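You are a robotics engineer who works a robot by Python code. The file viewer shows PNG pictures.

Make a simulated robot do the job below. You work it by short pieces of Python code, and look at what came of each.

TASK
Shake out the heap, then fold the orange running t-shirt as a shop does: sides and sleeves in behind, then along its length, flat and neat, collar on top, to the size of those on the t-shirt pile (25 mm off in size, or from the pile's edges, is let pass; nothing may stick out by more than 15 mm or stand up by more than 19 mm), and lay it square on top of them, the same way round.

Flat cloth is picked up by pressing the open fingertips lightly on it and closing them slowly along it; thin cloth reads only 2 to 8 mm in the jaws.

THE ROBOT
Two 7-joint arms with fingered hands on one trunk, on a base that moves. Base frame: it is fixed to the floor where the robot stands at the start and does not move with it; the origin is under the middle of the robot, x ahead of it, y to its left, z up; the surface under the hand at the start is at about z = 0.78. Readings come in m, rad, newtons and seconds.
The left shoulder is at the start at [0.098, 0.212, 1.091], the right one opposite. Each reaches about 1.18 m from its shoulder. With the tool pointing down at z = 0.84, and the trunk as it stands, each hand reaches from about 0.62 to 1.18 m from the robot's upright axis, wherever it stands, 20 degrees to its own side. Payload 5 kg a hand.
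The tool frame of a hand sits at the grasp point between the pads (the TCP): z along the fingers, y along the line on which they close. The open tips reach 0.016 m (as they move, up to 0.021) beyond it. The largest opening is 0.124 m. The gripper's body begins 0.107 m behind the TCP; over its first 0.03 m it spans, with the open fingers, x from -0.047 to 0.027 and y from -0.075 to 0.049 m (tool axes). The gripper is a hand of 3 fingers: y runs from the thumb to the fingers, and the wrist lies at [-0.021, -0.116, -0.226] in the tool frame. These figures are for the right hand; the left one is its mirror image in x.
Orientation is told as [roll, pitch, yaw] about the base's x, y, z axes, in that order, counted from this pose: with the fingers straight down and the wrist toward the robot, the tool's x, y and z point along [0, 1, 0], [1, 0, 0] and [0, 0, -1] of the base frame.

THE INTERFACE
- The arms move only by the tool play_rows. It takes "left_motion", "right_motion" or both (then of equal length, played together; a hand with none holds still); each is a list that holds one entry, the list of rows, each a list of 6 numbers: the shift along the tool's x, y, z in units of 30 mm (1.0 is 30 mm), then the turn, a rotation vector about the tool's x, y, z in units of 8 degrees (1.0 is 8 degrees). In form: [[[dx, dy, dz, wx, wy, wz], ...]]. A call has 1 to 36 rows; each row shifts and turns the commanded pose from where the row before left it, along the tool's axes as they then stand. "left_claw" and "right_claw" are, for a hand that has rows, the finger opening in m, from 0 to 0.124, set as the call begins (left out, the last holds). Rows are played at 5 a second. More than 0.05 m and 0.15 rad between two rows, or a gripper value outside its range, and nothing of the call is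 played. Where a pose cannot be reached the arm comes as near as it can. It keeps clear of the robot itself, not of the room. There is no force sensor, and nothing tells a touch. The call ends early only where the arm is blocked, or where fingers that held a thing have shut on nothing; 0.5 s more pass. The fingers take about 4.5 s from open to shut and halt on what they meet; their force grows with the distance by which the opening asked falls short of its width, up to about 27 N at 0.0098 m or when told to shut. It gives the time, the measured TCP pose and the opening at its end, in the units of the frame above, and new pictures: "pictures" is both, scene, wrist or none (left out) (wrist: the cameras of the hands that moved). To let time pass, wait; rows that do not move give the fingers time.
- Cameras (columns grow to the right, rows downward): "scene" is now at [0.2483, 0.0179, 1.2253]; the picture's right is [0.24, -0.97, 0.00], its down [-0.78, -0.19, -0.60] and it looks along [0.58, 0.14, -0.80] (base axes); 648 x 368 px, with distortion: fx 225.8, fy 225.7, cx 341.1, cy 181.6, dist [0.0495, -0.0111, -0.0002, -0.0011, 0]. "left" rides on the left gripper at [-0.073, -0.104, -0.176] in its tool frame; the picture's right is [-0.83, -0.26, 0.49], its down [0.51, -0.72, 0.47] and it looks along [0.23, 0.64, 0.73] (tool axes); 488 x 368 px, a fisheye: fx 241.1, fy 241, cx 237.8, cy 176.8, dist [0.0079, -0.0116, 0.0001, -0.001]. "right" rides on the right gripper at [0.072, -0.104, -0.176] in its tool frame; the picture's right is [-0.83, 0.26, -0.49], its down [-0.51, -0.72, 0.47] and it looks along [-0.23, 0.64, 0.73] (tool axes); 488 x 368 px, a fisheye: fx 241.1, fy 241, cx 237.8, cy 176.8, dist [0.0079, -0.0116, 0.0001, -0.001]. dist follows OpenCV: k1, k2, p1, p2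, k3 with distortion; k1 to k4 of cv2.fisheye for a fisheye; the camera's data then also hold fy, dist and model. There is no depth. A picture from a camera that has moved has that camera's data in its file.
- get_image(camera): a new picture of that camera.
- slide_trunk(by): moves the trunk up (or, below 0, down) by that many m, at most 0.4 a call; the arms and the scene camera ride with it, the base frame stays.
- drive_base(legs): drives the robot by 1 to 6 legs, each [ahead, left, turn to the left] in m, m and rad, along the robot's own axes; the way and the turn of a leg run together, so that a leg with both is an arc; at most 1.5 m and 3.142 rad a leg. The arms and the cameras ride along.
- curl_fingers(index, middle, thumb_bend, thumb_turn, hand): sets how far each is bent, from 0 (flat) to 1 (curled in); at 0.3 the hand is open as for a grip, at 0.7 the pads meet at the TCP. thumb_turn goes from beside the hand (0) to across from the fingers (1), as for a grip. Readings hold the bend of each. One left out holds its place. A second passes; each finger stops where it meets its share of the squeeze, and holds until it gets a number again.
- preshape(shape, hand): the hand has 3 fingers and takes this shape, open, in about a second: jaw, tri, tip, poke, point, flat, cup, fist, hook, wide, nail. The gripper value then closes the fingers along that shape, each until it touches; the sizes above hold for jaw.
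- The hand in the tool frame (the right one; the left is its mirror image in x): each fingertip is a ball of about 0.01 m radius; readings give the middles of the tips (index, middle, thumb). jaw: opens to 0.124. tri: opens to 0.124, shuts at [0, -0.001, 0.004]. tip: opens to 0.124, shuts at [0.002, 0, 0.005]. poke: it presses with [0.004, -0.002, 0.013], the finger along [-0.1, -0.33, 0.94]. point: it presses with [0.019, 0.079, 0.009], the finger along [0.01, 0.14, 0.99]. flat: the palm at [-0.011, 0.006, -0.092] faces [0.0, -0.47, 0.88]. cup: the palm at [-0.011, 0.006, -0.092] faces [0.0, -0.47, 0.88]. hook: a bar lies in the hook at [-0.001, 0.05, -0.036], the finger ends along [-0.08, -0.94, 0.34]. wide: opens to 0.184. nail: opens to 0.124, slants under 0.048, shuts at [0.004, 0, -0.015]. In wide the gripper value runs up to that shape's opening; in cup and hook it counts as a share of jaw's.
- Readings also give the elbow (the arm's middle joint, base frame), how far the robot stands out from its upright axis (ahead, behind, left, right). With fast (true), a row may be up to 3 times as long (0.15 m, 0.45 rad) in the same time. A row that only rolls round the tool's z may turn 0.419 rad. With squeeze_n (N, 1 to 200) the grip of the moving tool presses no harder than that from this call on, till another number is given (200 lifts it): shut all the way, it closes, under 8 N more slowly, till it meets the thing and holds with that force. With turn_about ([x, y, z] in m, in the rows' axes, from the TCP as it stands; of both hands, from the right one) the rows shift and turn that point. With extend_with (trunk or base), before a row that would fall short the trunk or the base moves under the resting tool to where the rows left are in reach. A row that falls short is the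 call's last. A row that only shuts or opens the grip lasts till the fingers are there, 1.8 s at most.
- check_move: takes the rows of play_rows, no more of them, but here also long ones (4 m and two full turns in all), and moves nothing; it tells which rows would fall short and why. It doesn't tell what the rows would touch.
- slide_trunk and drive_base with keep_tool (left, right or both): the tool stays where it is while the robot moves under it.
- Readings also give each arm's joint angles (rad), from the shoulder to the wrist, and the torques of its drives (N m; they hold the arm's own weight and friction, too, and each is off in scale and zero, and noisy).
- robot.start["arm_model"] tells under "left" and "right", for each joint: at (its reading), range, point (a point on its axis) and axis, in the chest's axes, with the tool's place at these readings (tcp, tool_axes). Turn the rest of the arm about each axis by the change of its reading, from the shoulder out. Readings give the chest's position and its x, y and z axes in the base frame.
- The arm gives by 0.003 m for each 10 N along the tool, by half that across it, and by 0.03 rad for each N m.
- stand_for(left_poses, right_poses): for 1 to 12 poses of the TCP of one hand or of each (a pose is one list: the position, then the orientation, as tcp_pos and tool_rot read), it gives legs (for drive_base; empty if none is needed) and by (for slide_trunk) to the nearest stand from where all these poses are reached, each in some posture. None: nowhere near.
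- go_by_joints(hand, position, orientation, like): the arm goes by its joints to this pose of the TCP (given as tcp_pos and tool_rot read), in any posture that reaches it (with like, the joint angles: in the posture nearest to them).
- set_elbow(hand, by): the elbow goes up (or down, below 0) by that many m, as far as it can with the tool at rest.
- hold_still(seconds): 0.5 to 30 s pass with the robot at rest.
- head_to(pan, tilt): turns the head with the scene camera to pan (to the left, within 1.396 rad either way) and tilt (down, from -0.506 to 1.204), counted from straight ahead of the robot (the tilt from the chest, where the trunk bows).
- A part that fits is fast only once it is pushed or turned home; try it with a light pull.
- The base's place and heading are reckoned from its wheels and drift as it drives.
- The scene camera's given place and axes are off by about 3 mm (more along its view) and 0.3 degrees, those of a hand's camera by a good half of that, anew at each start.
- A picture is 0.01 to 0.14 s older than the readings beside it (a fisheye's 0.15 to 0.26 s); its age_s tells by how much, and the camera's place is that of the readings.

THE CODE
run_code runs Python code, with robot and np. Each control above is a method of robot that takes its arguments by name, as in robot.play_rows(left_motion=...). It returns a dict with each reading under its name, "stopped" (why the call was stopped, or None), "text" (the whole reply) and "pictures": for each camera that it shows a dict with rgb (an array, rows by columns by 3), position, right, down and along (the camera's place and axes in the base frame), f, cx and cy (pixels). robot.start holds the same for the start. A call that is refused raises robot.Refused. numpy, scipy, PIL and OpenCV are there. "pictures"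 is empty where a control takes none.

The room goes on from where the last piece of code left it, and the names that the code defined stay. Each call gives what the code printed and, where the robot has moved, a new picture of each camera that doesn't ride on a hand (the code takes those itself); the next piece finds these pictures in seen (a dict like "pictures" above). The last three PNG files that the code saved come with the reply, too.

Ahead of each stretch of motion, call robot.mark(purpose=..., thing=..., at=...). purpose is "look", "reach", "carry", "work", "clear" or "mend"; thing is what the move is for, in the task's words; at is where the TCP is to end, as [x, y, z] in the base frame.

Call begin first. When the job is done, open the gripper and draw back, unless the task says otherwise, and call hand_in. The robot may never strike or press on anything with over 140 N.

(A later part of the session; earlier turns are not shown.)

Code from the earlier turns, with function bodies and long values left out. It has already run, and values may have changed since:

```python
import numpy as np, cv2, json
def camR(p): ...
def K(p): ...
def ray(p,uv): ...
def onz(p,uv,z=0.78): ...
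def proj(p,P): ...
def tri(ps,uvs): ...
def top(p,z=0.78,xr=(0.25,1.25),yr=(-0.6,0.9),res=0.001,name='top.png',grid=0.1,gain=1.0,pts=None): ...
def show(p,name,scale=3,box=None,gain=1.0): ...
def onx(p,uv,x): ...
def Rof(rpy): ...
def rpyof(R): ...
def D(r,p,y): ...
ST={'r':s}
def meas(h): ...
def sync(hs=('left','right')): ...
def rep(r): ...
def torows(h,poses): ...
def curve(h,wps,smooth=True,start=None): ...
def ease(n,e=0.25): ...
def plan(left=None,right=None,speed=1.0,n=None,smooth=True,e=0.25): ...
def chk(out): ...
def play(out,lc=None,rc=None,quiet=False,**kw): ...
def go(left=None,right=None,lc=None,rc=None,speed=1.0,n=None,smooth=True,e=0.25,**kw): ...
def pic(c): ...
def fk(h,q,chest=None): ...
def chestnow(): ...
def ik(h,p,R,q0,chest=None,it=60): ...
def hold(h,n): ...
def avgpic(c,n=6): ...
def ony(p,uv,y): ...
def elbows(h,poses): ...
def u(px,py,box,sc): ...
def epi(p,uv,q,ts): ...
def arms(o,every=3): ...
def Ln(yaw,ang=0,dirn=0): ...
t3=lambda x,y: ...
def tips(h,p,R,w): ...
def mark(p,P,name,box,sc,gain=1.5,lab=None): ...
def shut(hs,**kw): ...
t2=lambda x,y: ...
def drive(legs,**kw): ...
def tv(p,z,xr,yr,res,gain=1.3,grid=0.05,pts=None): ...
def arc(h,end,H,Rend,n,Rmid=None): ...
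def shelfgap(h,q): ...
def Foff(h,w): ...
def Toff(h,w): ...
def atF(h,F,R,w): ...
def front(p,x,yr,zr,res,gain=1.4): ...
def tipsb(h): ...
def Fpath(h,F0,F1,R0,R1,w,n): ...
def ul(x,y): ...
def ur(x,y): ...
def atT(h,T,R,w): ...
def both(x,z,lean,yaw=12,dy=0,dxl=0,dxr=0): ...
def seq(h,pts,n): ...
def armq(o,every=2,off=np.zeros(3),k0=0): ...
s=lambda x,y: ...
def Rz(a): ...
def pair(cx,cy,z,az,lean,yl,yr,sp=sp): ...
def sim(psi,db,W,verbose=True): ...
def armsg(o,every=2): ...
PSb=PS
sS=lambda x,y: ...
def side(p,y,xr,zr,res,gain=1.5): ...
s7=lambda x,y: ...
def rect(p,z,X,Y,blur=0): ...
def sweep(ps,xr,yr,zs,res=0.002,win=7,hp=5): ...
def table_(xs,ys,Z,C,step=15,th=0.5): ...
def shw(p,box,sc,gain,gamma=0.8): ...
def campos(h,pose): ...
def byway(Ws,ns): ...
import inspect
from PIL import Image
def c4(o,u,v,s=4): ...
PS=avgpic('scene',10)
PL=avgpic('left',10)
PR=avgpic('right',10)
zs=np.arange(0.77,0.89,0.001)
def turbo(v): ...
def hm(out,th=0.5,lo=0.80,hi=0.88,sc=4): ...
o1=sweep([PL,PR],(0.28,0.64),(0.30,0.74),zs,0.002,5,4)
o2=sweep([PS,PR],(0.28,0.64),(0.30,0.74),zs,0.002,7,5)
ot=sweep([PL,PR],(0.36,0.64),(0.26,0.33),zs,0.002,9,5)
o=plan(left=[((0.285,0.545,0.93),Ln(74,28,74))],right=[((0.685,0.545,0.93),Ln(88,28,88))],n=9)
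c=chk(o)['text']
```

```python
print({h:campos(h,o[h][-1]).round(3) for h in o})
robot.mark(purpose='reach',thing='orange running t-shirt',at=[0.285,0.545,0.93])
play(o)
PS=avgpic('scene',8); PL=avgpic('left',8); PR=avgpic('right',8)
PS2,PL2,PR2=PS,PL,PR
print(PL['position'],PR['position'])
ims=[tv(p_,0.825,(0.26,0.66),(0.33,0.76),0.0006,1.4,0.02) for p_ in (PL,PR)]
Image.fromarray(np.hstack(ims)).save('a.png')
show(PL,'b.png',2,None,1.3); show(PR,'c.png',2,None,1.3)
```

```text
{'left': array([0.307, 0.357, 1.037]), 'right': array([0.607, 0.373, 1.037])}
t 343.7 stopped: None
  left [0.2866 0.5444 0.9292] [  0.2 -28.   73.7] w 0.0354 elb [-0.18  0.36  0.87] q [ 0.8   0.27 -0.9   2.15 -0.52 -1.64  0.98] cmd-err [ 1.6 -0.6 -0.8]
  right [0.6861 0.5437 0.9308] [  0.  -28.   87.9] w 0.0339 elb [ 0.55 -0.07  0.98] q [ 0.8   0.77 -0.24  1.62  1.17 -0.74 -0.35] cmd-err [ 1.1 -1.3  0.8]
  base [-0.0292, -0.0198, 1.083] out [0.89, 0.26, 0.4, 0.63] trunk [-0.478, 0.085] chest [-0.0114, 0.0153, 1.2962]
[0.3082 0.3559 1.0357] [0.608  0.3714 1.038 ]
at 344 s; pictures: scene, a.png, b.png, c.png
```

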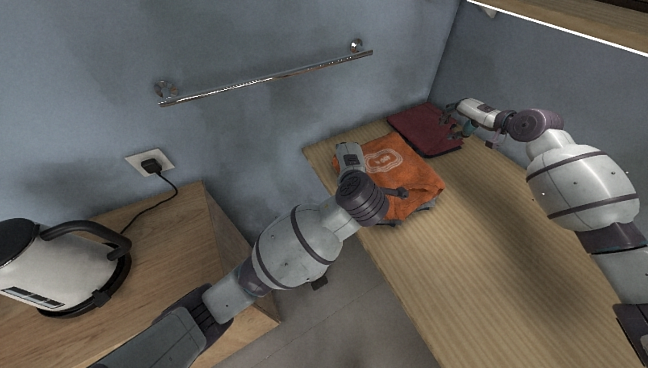

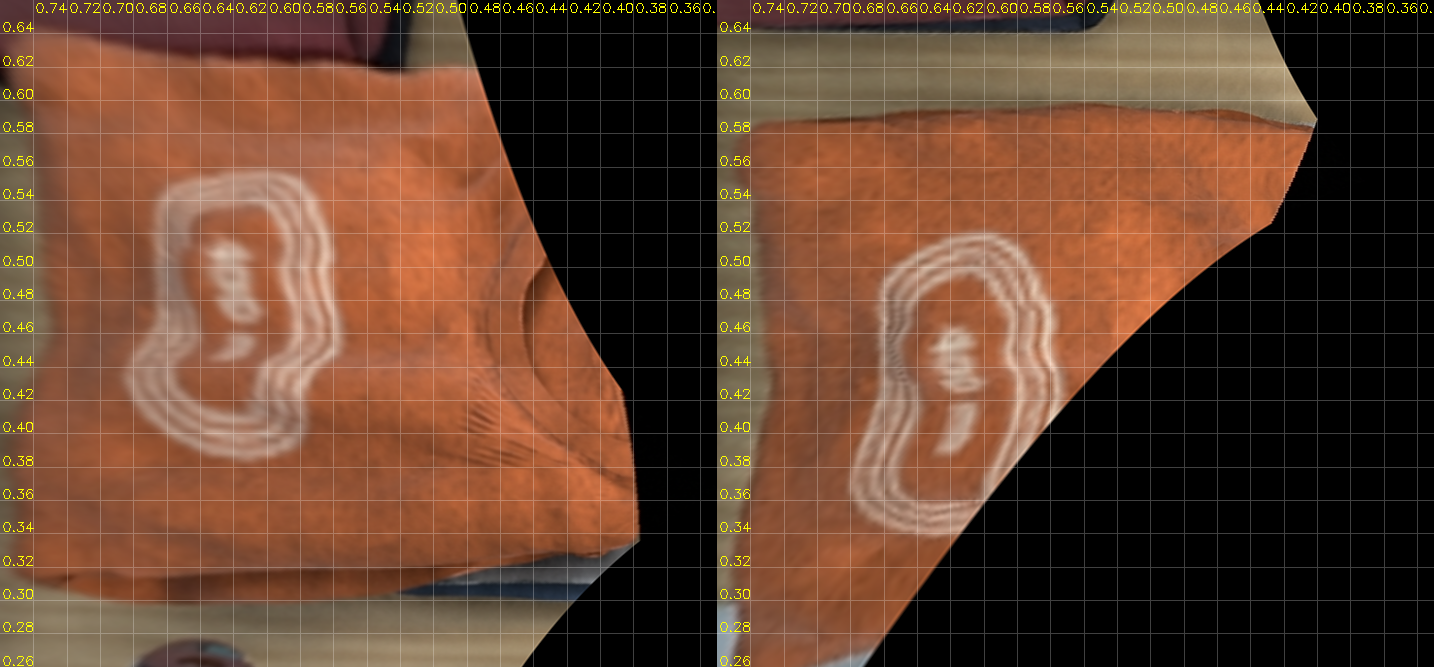

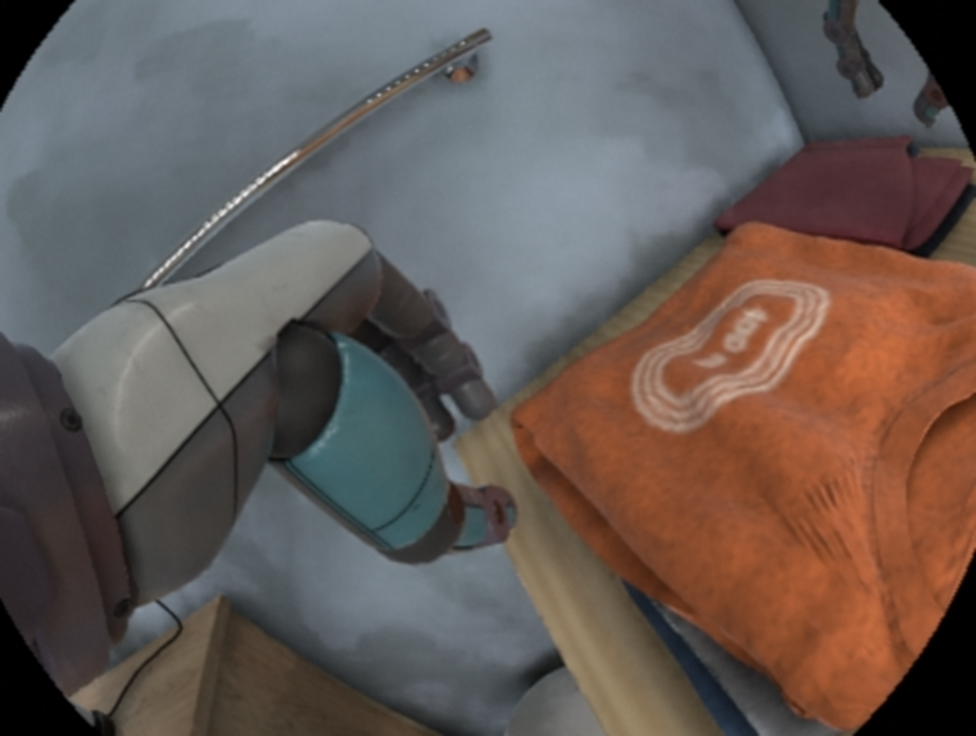

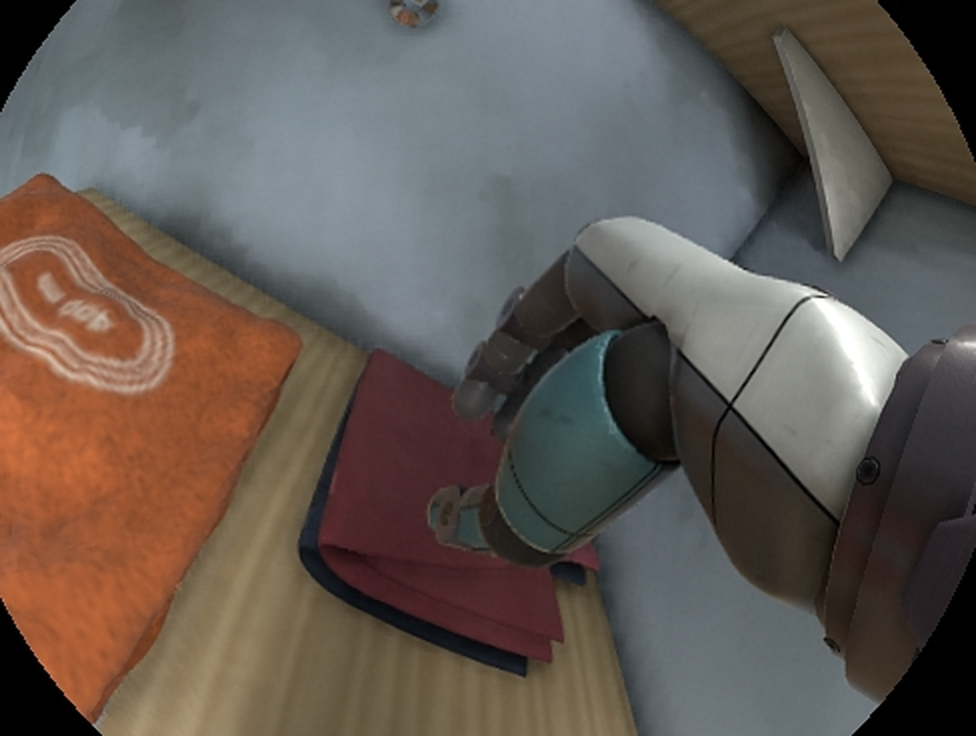

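```python
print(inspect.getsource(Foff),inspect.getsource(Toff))
print(ST['r']['left_fingertips'])
Image.fromarray(tv(PL,0.815,(0.27,0.37),(0.38,0.76),0.0003,1.7,0.02)).save('a.png')
Image.fromarray(tv(PR,0.83,(0.54,0.64),(0.38,0.76),0.0003,1.7,0.02)).save('b.png')
for yaw,lean,dr in [(96,25,0),(96,30,10),(96,35,0),(90,25,0),(85,30,10),(96,15,0)]:
    R=Ln(yaw,lean,dr); q,e=ik('left',np.array([0.305,0.615,0.822]),R,np.array(ST['r']['left_joint angles'])); P=fk('left',q)[2]
    tips=np.array([[-0.009,0.046,0.005],[0.016,0.046,0.005],[0,-0.046,0.003]])@R.T
    print(yaw,lean,dr,q.round(2),round(e,4),'wr',P[5].round(2),'el',P[3].round(2),'cam',campos('left',(np.array([0.305,0.615,0.822]),R)).round(3),tips.round(3).tolist())
print([ (j['range']) for j in robot.start['arm_model']['left']['joints']] if 'joints' in robot.start['arm_model']['left'] else robot.start['arm_model']['left'])
```

```text
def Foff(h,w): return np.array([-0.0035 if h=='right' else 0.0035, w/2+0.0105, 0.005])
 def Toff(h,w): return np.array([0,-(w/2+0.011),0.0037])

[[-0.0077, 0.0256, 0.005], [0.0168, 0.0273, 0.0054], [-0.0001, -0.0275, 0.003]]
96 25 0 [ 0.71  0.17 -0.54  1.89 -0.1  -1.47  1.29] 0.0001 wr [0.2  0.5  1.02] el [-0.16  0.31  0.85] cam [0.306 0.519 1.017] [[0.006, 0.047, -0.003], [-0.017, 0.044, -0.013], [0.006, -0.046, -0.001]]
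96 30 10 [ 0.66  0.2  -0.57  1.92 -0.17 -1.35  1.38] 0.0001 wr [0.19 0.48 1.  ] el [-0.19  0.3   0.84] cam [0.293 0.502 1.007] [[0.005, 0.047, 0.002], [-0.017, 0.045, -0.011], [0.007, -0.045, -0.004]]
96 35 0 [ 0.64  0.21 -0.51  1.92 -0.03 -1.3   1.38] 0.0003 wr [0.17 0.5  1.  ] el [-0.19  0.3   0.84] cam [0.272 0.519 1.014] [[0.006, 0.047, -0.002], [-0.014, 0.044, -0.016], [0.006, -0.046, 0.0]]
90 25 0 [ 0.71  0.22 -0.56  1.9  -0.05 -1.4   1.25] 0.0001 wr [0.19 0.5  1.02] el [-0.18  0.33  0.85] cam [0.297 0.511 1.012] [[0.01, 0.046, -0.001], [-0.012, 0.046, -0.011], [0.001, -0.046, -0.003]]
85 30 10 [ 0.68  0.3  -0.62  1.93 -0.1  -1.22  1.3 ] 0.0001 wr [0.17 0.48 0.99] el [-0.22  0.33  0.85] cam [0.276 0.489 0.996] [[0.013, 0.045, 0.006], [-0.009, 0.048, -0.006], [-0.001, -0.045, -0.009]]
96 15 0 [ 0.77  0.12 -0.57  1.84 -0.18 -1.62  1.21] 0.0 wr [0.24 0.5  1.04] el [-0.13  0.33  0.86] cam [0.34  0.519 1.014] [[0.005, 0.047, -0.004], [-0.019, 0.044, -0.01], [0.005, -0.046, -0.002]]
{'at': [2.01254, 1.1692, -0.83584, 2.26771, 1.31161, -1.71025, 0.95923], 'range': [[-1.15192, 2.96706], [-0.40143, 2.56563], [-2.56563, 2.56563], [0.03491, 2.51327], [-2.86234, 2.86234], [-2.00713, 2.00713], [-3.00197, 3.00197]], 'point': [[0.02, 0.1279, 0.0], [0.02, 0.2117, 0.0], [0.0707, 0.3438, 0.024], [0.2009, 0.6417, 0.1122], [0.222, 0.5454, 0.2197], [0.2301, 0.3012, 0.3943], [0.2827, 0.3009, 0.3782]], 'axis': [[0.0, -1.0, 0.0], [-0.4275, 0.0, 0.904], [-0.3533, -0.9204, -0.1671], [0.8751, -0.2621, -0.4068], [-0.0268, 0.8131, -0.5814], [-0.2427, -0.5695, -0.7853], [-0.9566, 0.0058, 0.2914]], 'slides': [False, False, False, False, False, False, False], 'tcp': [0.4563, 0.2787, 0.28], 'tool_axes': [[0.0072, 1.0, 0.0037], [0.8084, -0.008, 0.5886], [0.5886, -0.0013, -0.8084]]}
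at 344 s; pictures: a.png, b.png
```

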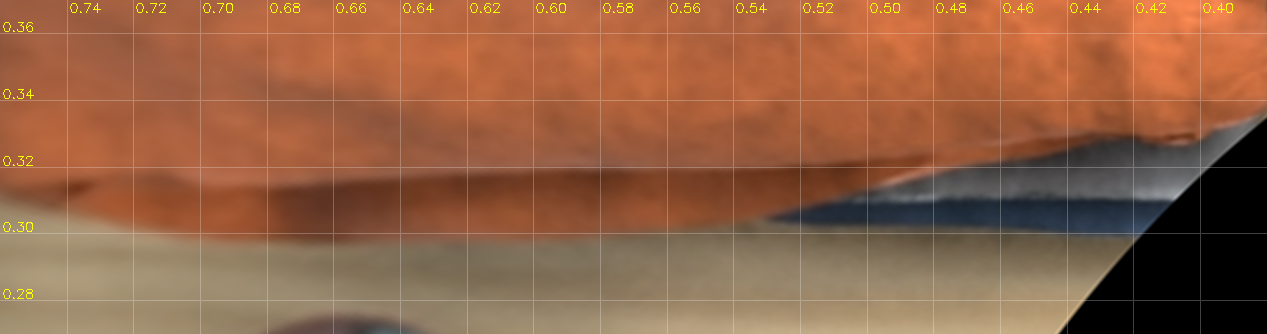

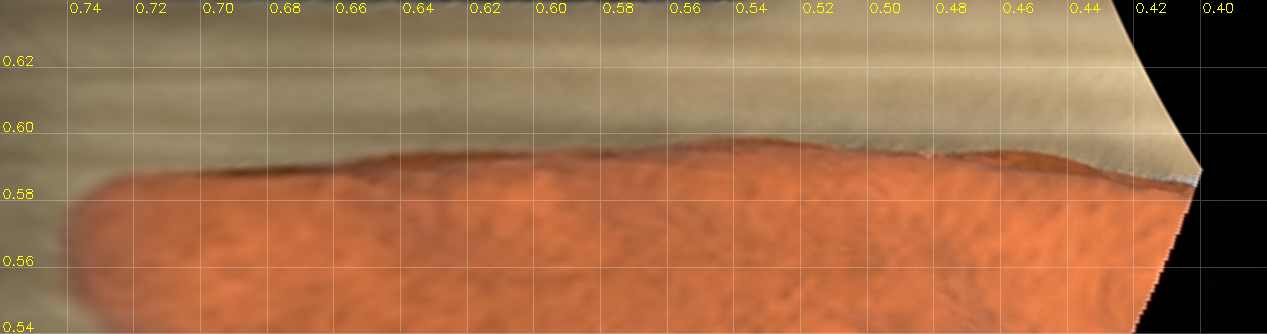

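```python
Rt=Ln(96,22,0)
o=plan(left=[((0.272,0.605,0.875),Ln(92,22,15)),((0.273,0.615,0.822),Rt)],n=9)
print(armsg(o,2)); c=chk(o)['text']; print(c[:60])
if 'every row' in c:
    robot.mark(purpose='reach',thing='orange running t-shirt',at=[0.273,0.615,0.822])
    play(o,lc=0.06)
    print(tipsb('left'))
    PS=avgpic('scene',4); PL=avgpic('left',6); PR=avgpic('right',6); PL3,PR3=PL,PR
    print(PL['position'])
    Image.fromarray(tv(PL,0.818,(0.24,0.42),(0.48,0.76),0.0003,1.5,0.02)).save('a.png')
    show(PL,'b.png',2,None,1.3)
```

```text
0 | l wr[0.2  0.36 1.08] el[-0.18  0.36  0.87] q[ 0.8  0.3 -0.9  2.1 -0.5 -1.6  1. ] e0.000 sh0.44
 2 | l wr[0.2  0.4  1.09] el[-0.18  0.35  0.86] q[ 0.8  0.3 -0.7  2.1 -0.4 -1.6  1.1] e0.000 sh0.44
 4 | l wr[0.18 0.44 1.08] el[-0.18  0.34  0.85] q[ 0.7  0.2 -0.6  2.1 -0.3 -1.6  1.1] e0.000 sh0.46
 6 | l wr[0.18 0.47 1.06] el[-0.18  0.32  0.85] q[ 0.7  0.2 -0.5  2.  -0.2 -1.6  1.2] e0.000 sh0.47
 8 | l wr[0.18 0.5  1.03] el[-0.18  0.31  0.84] q[ 0.7  0.2 -0.5  1.9 -0.1 -1.5  1.2] e0.000 sh0.48
0.4380076115033662
CHECK 9 rows: every row is in reach
left fingertips at the last pose, as now bent (base frame): [[0.281, 0.641, 0.819], [0.259, 0.639, 0.81], [0.278, 0.586, 0.82]]
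every row is in reach
left fingertips at the last pose, as n
t 346.0 stopped: None
  left [0.2744 0.6148 0.822 ] [-21.8   2.2  95.7] w 0.0578 elb [-0.19  0.33  0.85] q [ 0.71  0.23 -0.56  1.93 -0.08 -1.53  1.3 ] cmd-err [ 1.4 -0.2  0. ]
  right [0.6862 0.5437 0.9308] [ -0.1 -28.   87.9] w 0.0339 elb [ 0.55 -0.07  0.98] q [ 0.8   0.78 -0.24  1.62  1.17 -0.74 -0.35] cmd-err [ 1.2 -1.3  0.8]
  base [-0.0291, -0.0198, 1.083] out [0.89, 0.26, 0.38, 0.63] trunk [-0.478, 0.085] chest [-0.0113, 0.0155, 1.2961]
[[0.2807, 0.6543, 0.8186], [0.2578, 0.6513, 0.8101], [0.2799, 0.5753, 0.8207]]
[0.2863 0.5182 1.0162]
at 346 s; pictures: scene, a.png, b.png
```

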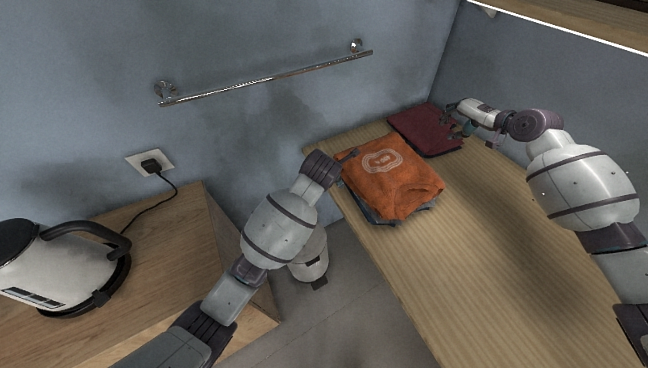

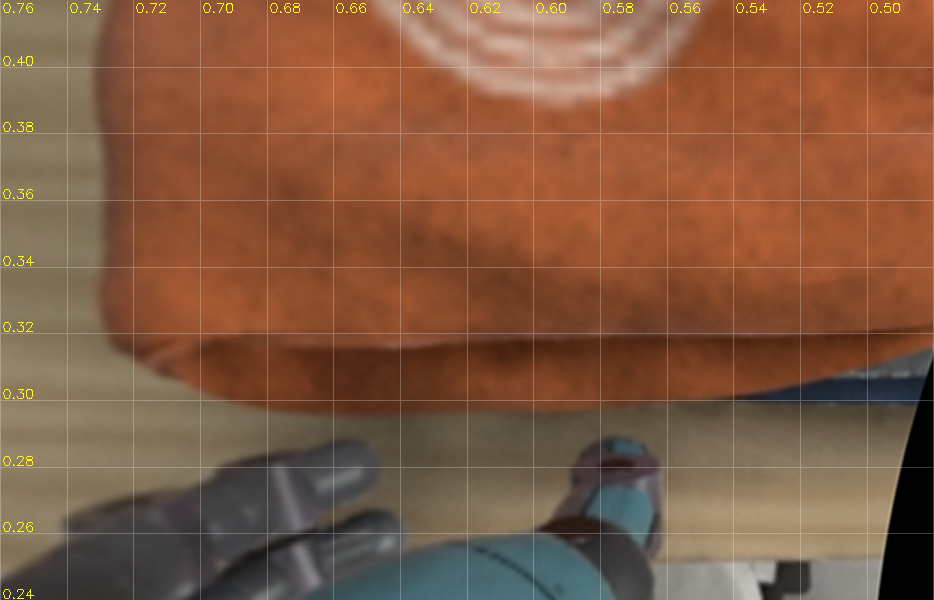

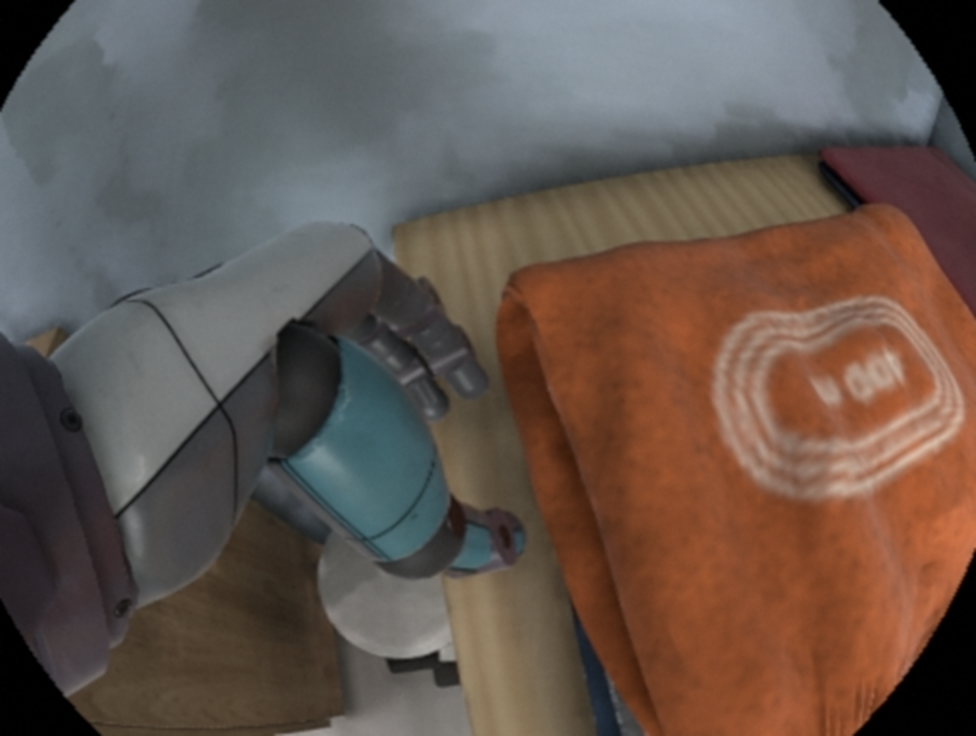

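```python
PS3=PS
o=plan(left=[((0.308,0.615,0.823),Rt)],n=7)
c=chk(o)['text']; print(c[:60])
robot.mark(purpose='work',thing='orange running t-shirt',at=[0.308,0.615,0.823])
play(o)
print(tipsb('left'))
PS=avgpic('scene',4); PL=avgpic('left',6); PR=avgpic('right',6)
Image.fromarray(tv(PL,0.818,(0.24,0.42),(0.48,0.76),0.0003,1.5,0.02)).save('a.png')
Image.fromarray(np.hstack([shw(PR3,(0,60,200,368),3,1.4),shw(PR,(0,60,200,368),3,1.4)])).save('b.png')
Image.fromarray(np.hstack([shw(PS3,(320,120,460,240),5,1.2),shw(PS,(320,120,460,240),5,1.2)])).save('c.png')
```

```text
CHECK 7 rows: every row is in reach
left fingertips at the last pose, as now bent (base frame): [[0.315, 0.654, 0.82], [0.292, 0.651, 0.811], [0.314, 0.574, 0.822]]
every row is in reach
left fingertips at the last pose, as n
t 347.9 stopped: None
  left [0.3089 0.6144 0.8227] [-21.7   2.1  95.7] w 0.0579 elb [-0.17  0.35  0.86] q [ 0.78  0.22 -0.64  1.87 -0.07 -1.54  1.37] cmd-err [ 0.9 -0.6 -0.3]
  right [0.6859 0.5439 0.9307] [ -0.1 -28.   87.9] w 0.0339 elb [ 0.55 -0.07  0.98] q [ 0.8   0.77 -0.24  1.62  1.17 -0.74 -0.35] cmd-err [ 0.9 -1.1  0.7]
  base [-0.0292, -0.0198, 1.083] out [0.89, 0.26, 0.38, 0.63] trunk [-0.478, 0.085] chest [-0.0115, 0.0157, 1.2961]
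[[0.3137, 0.6544, 0.8195], [0.2923, 0.6509, 0.8109], [0.3144, 0.5749, 0.8213]]
at 348 s; pictures: scene, a.png, b.png, c.png
```

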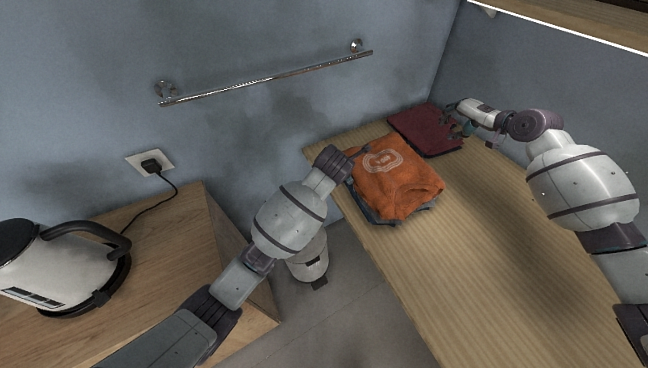

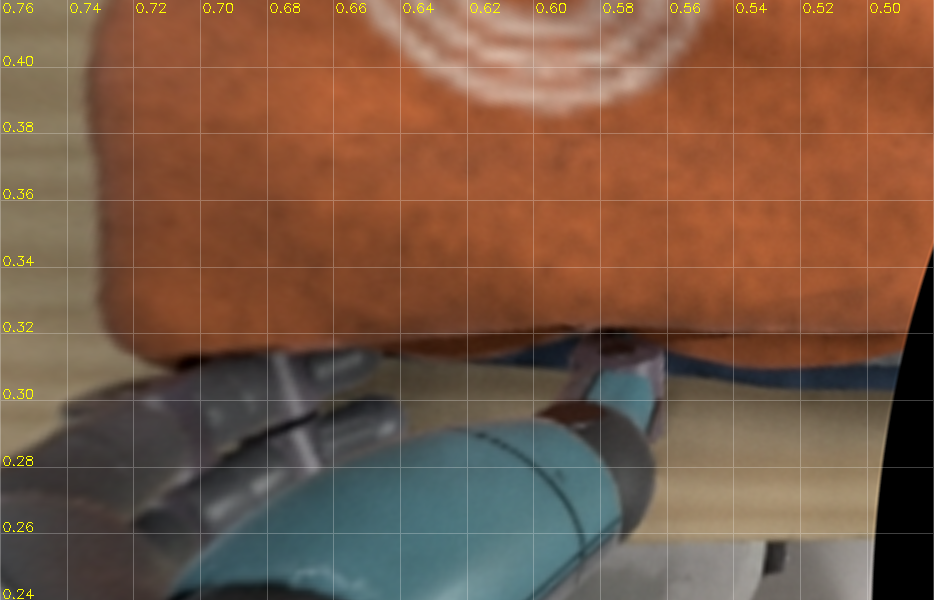

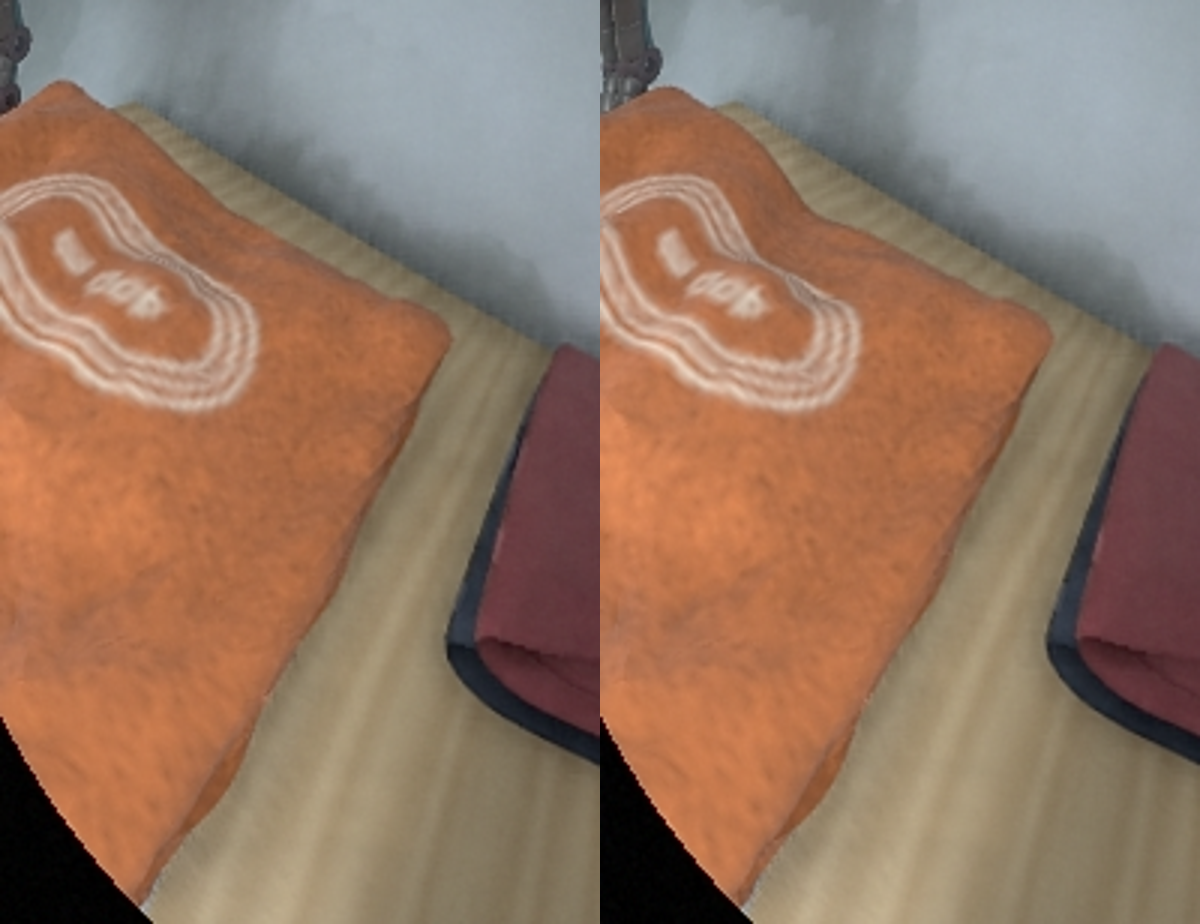

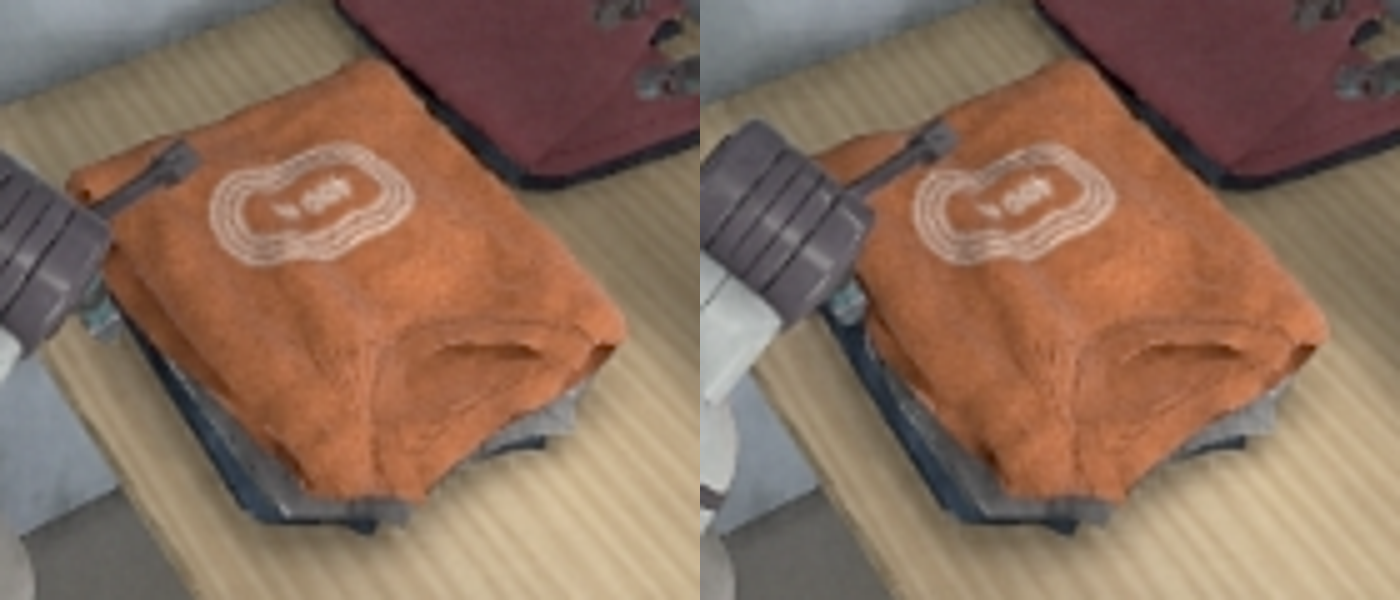

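```python
o=plan(left=[((0.280,0.615,0.826),Rt)],n=4)
robot.mark(purpose='clear',thing='orange running t-shirt',at=[0.280,0.615,0.826])
play(o)
PS=avgpic('scene',6); PL=avgpic('left',6); PR=avgpic('right',6); PS4,PL4,PR4=PS,PL,PR
Image.fromarray(tv(PL,0.818,(0.24,0.42),(0.48,0.76),0.0003,1.5,0.02)).save('a.png')
Image.fromarray(np.hstack([shw(PR3,(0,60,200,368),3,1.4),shw(PR,(0,60,200,368),3,1.4)])).save('b.png')
Image.fromarray(np.hstack([shw(PS3,(320,120,460,240),5,1.2),shw(PS,(320,120,460,240),5,1.2)])).save('c.png')
```

```text
t 349.2 stopped: None
  left [0.2809 0.6138 0.8256] [-21.8   2.1  95.7] w 0.0602 elb [-0.19  0.35  0.86] q [ 0.75  0.26 -0.61  1.93 -0.05 -1.54  1.36] cmd-err [ 0.9 -1.2 -0.4]
  right [0.6858 0.5439 0.9308] [  0.  -28.   87.9] w 0.0339 elb [ 0.55 -0.07  0.98] q [ 0.8   0.77 -0.24  1.62  1.17 -0.74 -0.35] cmd-err [ 0.8 -1.1  0.8]
  base [-0.0292, -0.0198, 1.083] out [0.89, 0.26, 0.4, 0.63] trunk [-0.478, 0.085] chest [-0.0116, 0.0156, 1.2961]
at 349 s; pictures: scene, a.png, b.png, c.png
```

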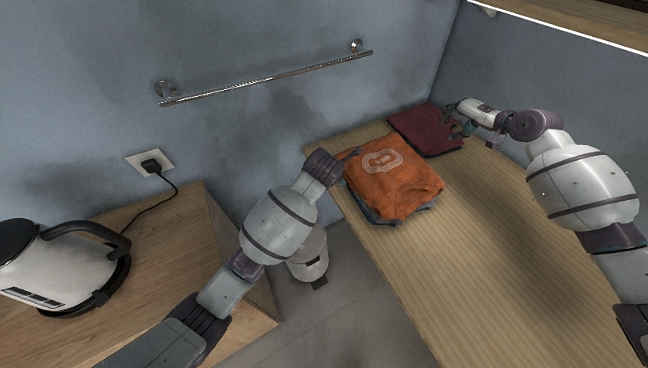

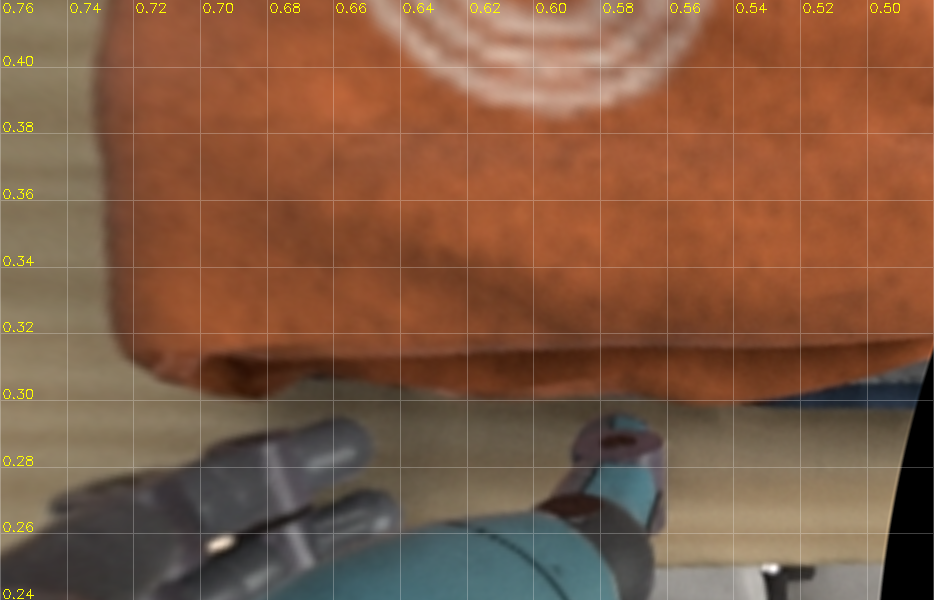

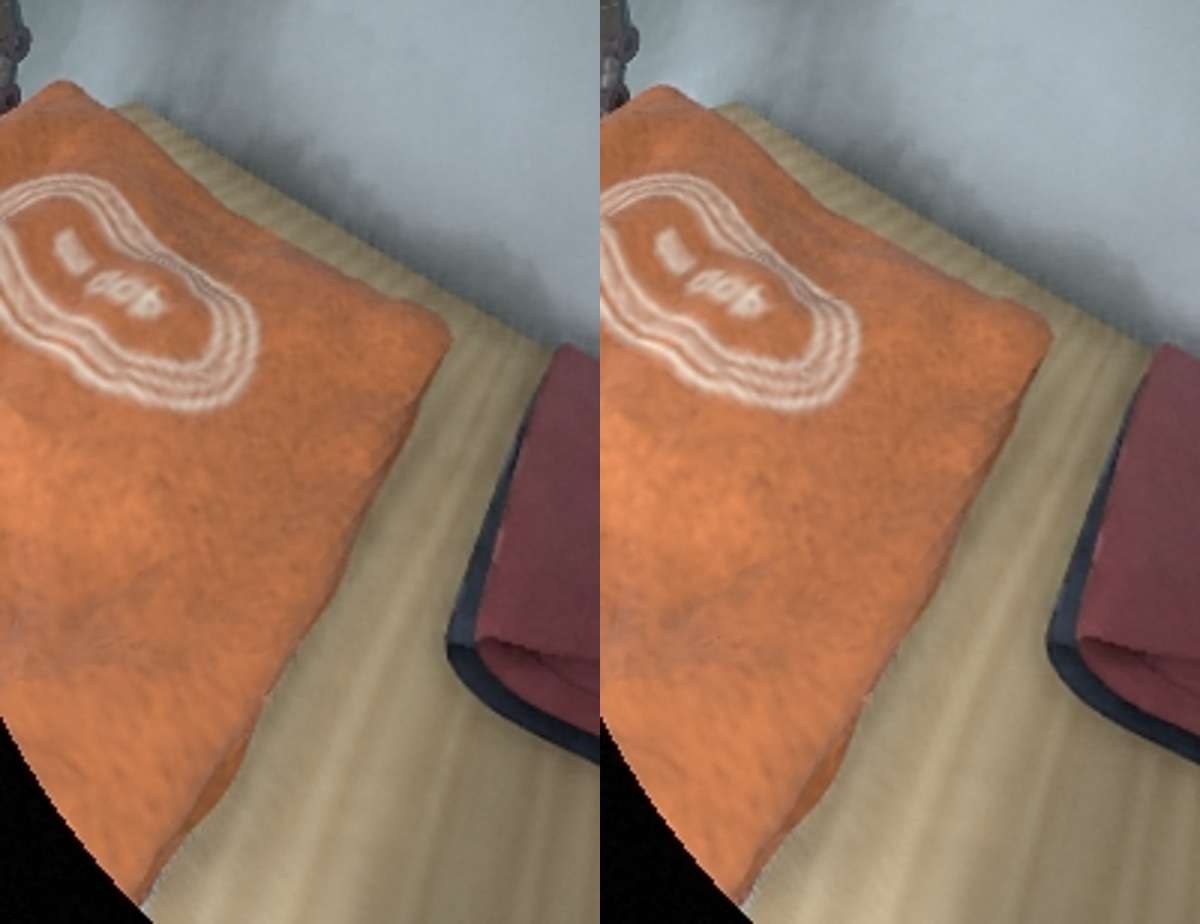

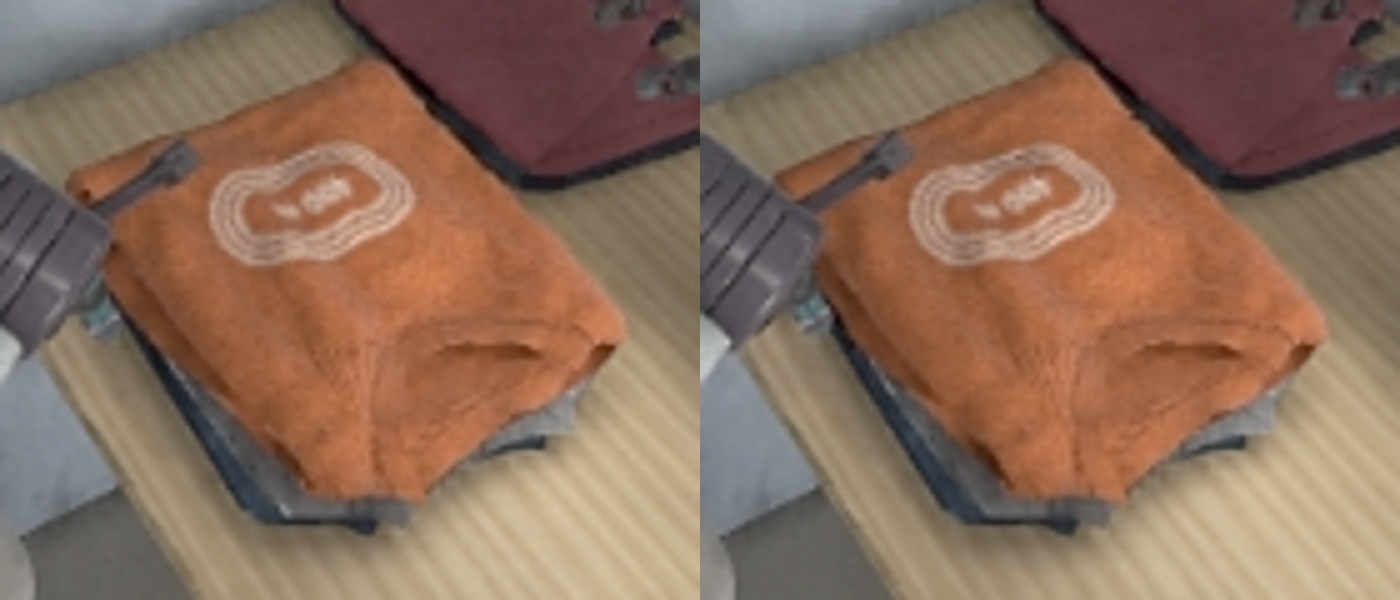

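```python
Rt2=Ln(96,28,0)
o=plan(left=[((0.274,0.600,0.825),Ln(96,25,0)),((0.278,0.586,0.824),Rt2)],n=3)
o2=None
robot.mark(purpose='work',thing='orange running t-shirt',at=[0.320,0.585,0.824])
o=byway({'left':[((0.277,0.586,0.824),Rt2),((0.320,0.585,0.824),Rt2)]},[4,8])
print(armsg(o,3)); c=chk(o)['text']; print(c[:60])
print(np.array([p_[0] for p_ in o['left']]).round(3))
if 'every row' in c:
    play(o)
    print(tipsb('left'))
    PS=avgpic('scene',4); PL=avgpic('left',6); PR=avgpic('right',6)
    Image.fromarray(tv(PL,0.818,(0.24,0.42),(0.46,0.76),0.0003,1.5,0.02)).save('a.png')
    Image.fromarray(np.hstack([shw(PR4,(0,60,200,368),3,1.4),shw(PR,(0,60,200,368),3,1.4)])).save('b.png')
    Image.fromarray(np.hstack([shw(PS4,(320,120,460,240),5,1.2),shw(PS,(320,120,460,240),5,1.2)])).save('c.png')
```

```text
Traceback (most recent call last):
  File "code136", line 5, in <module>
    o=byway({'left':[((0.277,0.586,0.824),Rt2),((0.320,0.585,0.824),Rt2)]},[4,8])
  File "code116", line 9, in byway
    for k,n_ in enumerate(ns): out[h]+=seq(h,pts[k:k+2],n_)
                                       ~~~^^^^^^^^^^^^^^^^^
  File "code83", line 12, in seq
    for t in np.linspace(0,1,n+1)[1:]: out.append((p0+(p1-p0)*t,sl(t).as_matrix()))
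                                                       ~~^~~
TypeError: unsupported operand type(s) for -: 'tuple' and 'tuple'
at 349 s; pictures: none, as the robot has not moved
```

```python
A=np.array
o=byway({'left':[(A((0.277,0.586,0.824)),Rt2),(A((0.320,0.585,0.824)),Rt2)]},[4,8])
print(armsg(o,3)); c=chk(o)['text']; print(c[:60])
print(np.array([p_[0] for p_ in o['left']]).round(3))
```

```text
 0 | l wr[0.18 0.49 1.03] el[-0.2   0.34  0.86] q[ 0.7  0.3 -0.6  1.9 -0.  -1.5  1.4] e0.000 sh0.48
 3 | l wr[0.16 0.47 1.02] el[-0.22  0.32  0.85] q[ 0.7  0.3 -0.6  2.  -0.1 -1.5  1.4] e0.000 sh0.50
 6 | l wr[0.18 0.47 1.02] el[-0.2   0.32  0.85] q[ 0.7  0.3 -0.6  2.  -0.1 -1.5  1.4] e0.000 sh0.49
 9 | l wr[0.2  0.47 1.02] el[-0.19  0.32  0.85] q[ 0.7  0.2 -0.6  1.9 -0.1 -1.5  1.4] e0.000 sh0.47
11 | l wr[0.21 0.47 1.02] el[-0.18  0.32  0.85] q[ 0.7  0.2 -0.6  1.9 -0.1 -1.5  1.4] e0.000 sh0.46
0.4643237988766447
CHECK 12 rows: every row is in reach
left fingertips at the last pose, as now bent (base frame): [[0.327, 0.625, 0.821], [0.306, 0.622, 0.81], [0.326, 0.544, 0.823]]
every row is in reach
left fingertips at the last pose, as n
[[0.279 0.608 0.825]
 [0.278 0.6   0.825]
 [0.278 0.593 0.824]
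 [0.277 0.586 0.824]
 [0.282 0.586 0.824]
 [0.288 0.586 0.824]
 [0.293 0.586 0.824]
 [0.298 0.585 0.824]
 [0.304 0.585 0.824]
 [0.309 0.585 0.824]
 [0.315 0.585 0.824]
 [0.32  0.585 0.824]]
at 349 s; pictures: scene
```

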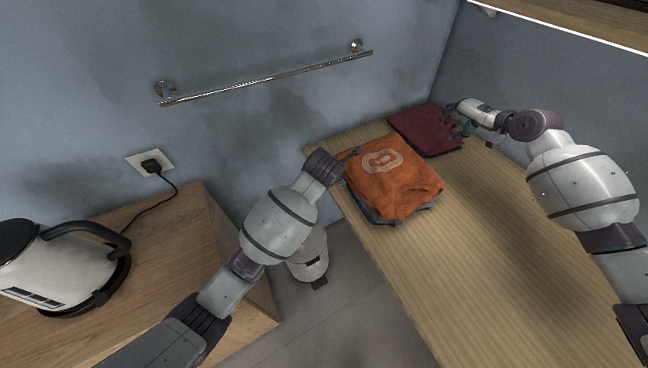

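```python
robot.mark(purpose='work',thing='orange running t-shirt',at=[0.320,0.585,0.824])
play(o)
print(tipsb('left'))
PS=avgpic('scene',4); PL=avgpic('left',6); PR=avgpic('right',6)
Image.fromarray(tv(PL,0.818,(0.24,0.42),(0.46,0.76),0.0003,1.5,0.02)).save('a.png')
Image.fromarray(np.hstack([shw(PR4,(0,60,200,368),3,1.4),shw(PR,(0,60,200,368),3,1.4)])).save('b.png')
Image.fromarray(np.hstack([shw(PS4,(320,120,460,240),5,1.2),shw(PS,(320,120,460,240),5,1.2)])).save('c.png')
```

```text
t 352.1 stopped: None
  left [0.3206 0.5851 0.8236] [-27.6   2.8  95.4] w 0.06 elb [-0.18  0.33  0.85] q [ 0.72  0.21 -0.64  1.92 -0.09 -1.47  1.43] cmd-err [ 0.6  0.1 -0.4]
  right [0.6858 0.544  0.9307] [ -0.1 -28.   87.9] w 0.0339 elb [ 0.55 -0.07  0.98] q [ 0.8   0.78 -0.24  1.62  1.17 -0.74 -0.35] cmd-err [ 0.8 -1.   0.7]
  base [-0.0292, -0.0198, 1.083] out [0.89, 0.26, 0.37, 0.63] trunk [-0.478, 0.085] chest [-0.0115, 0.0158, 1.2958]
[[0.3265, 0.6251, 0.8212], [0.3054, 0.6216, 0.8101], [0.3251, 0.5446, 0.8228]]
at 352 s; pictures: scene, a.png, b.png, c.png
```

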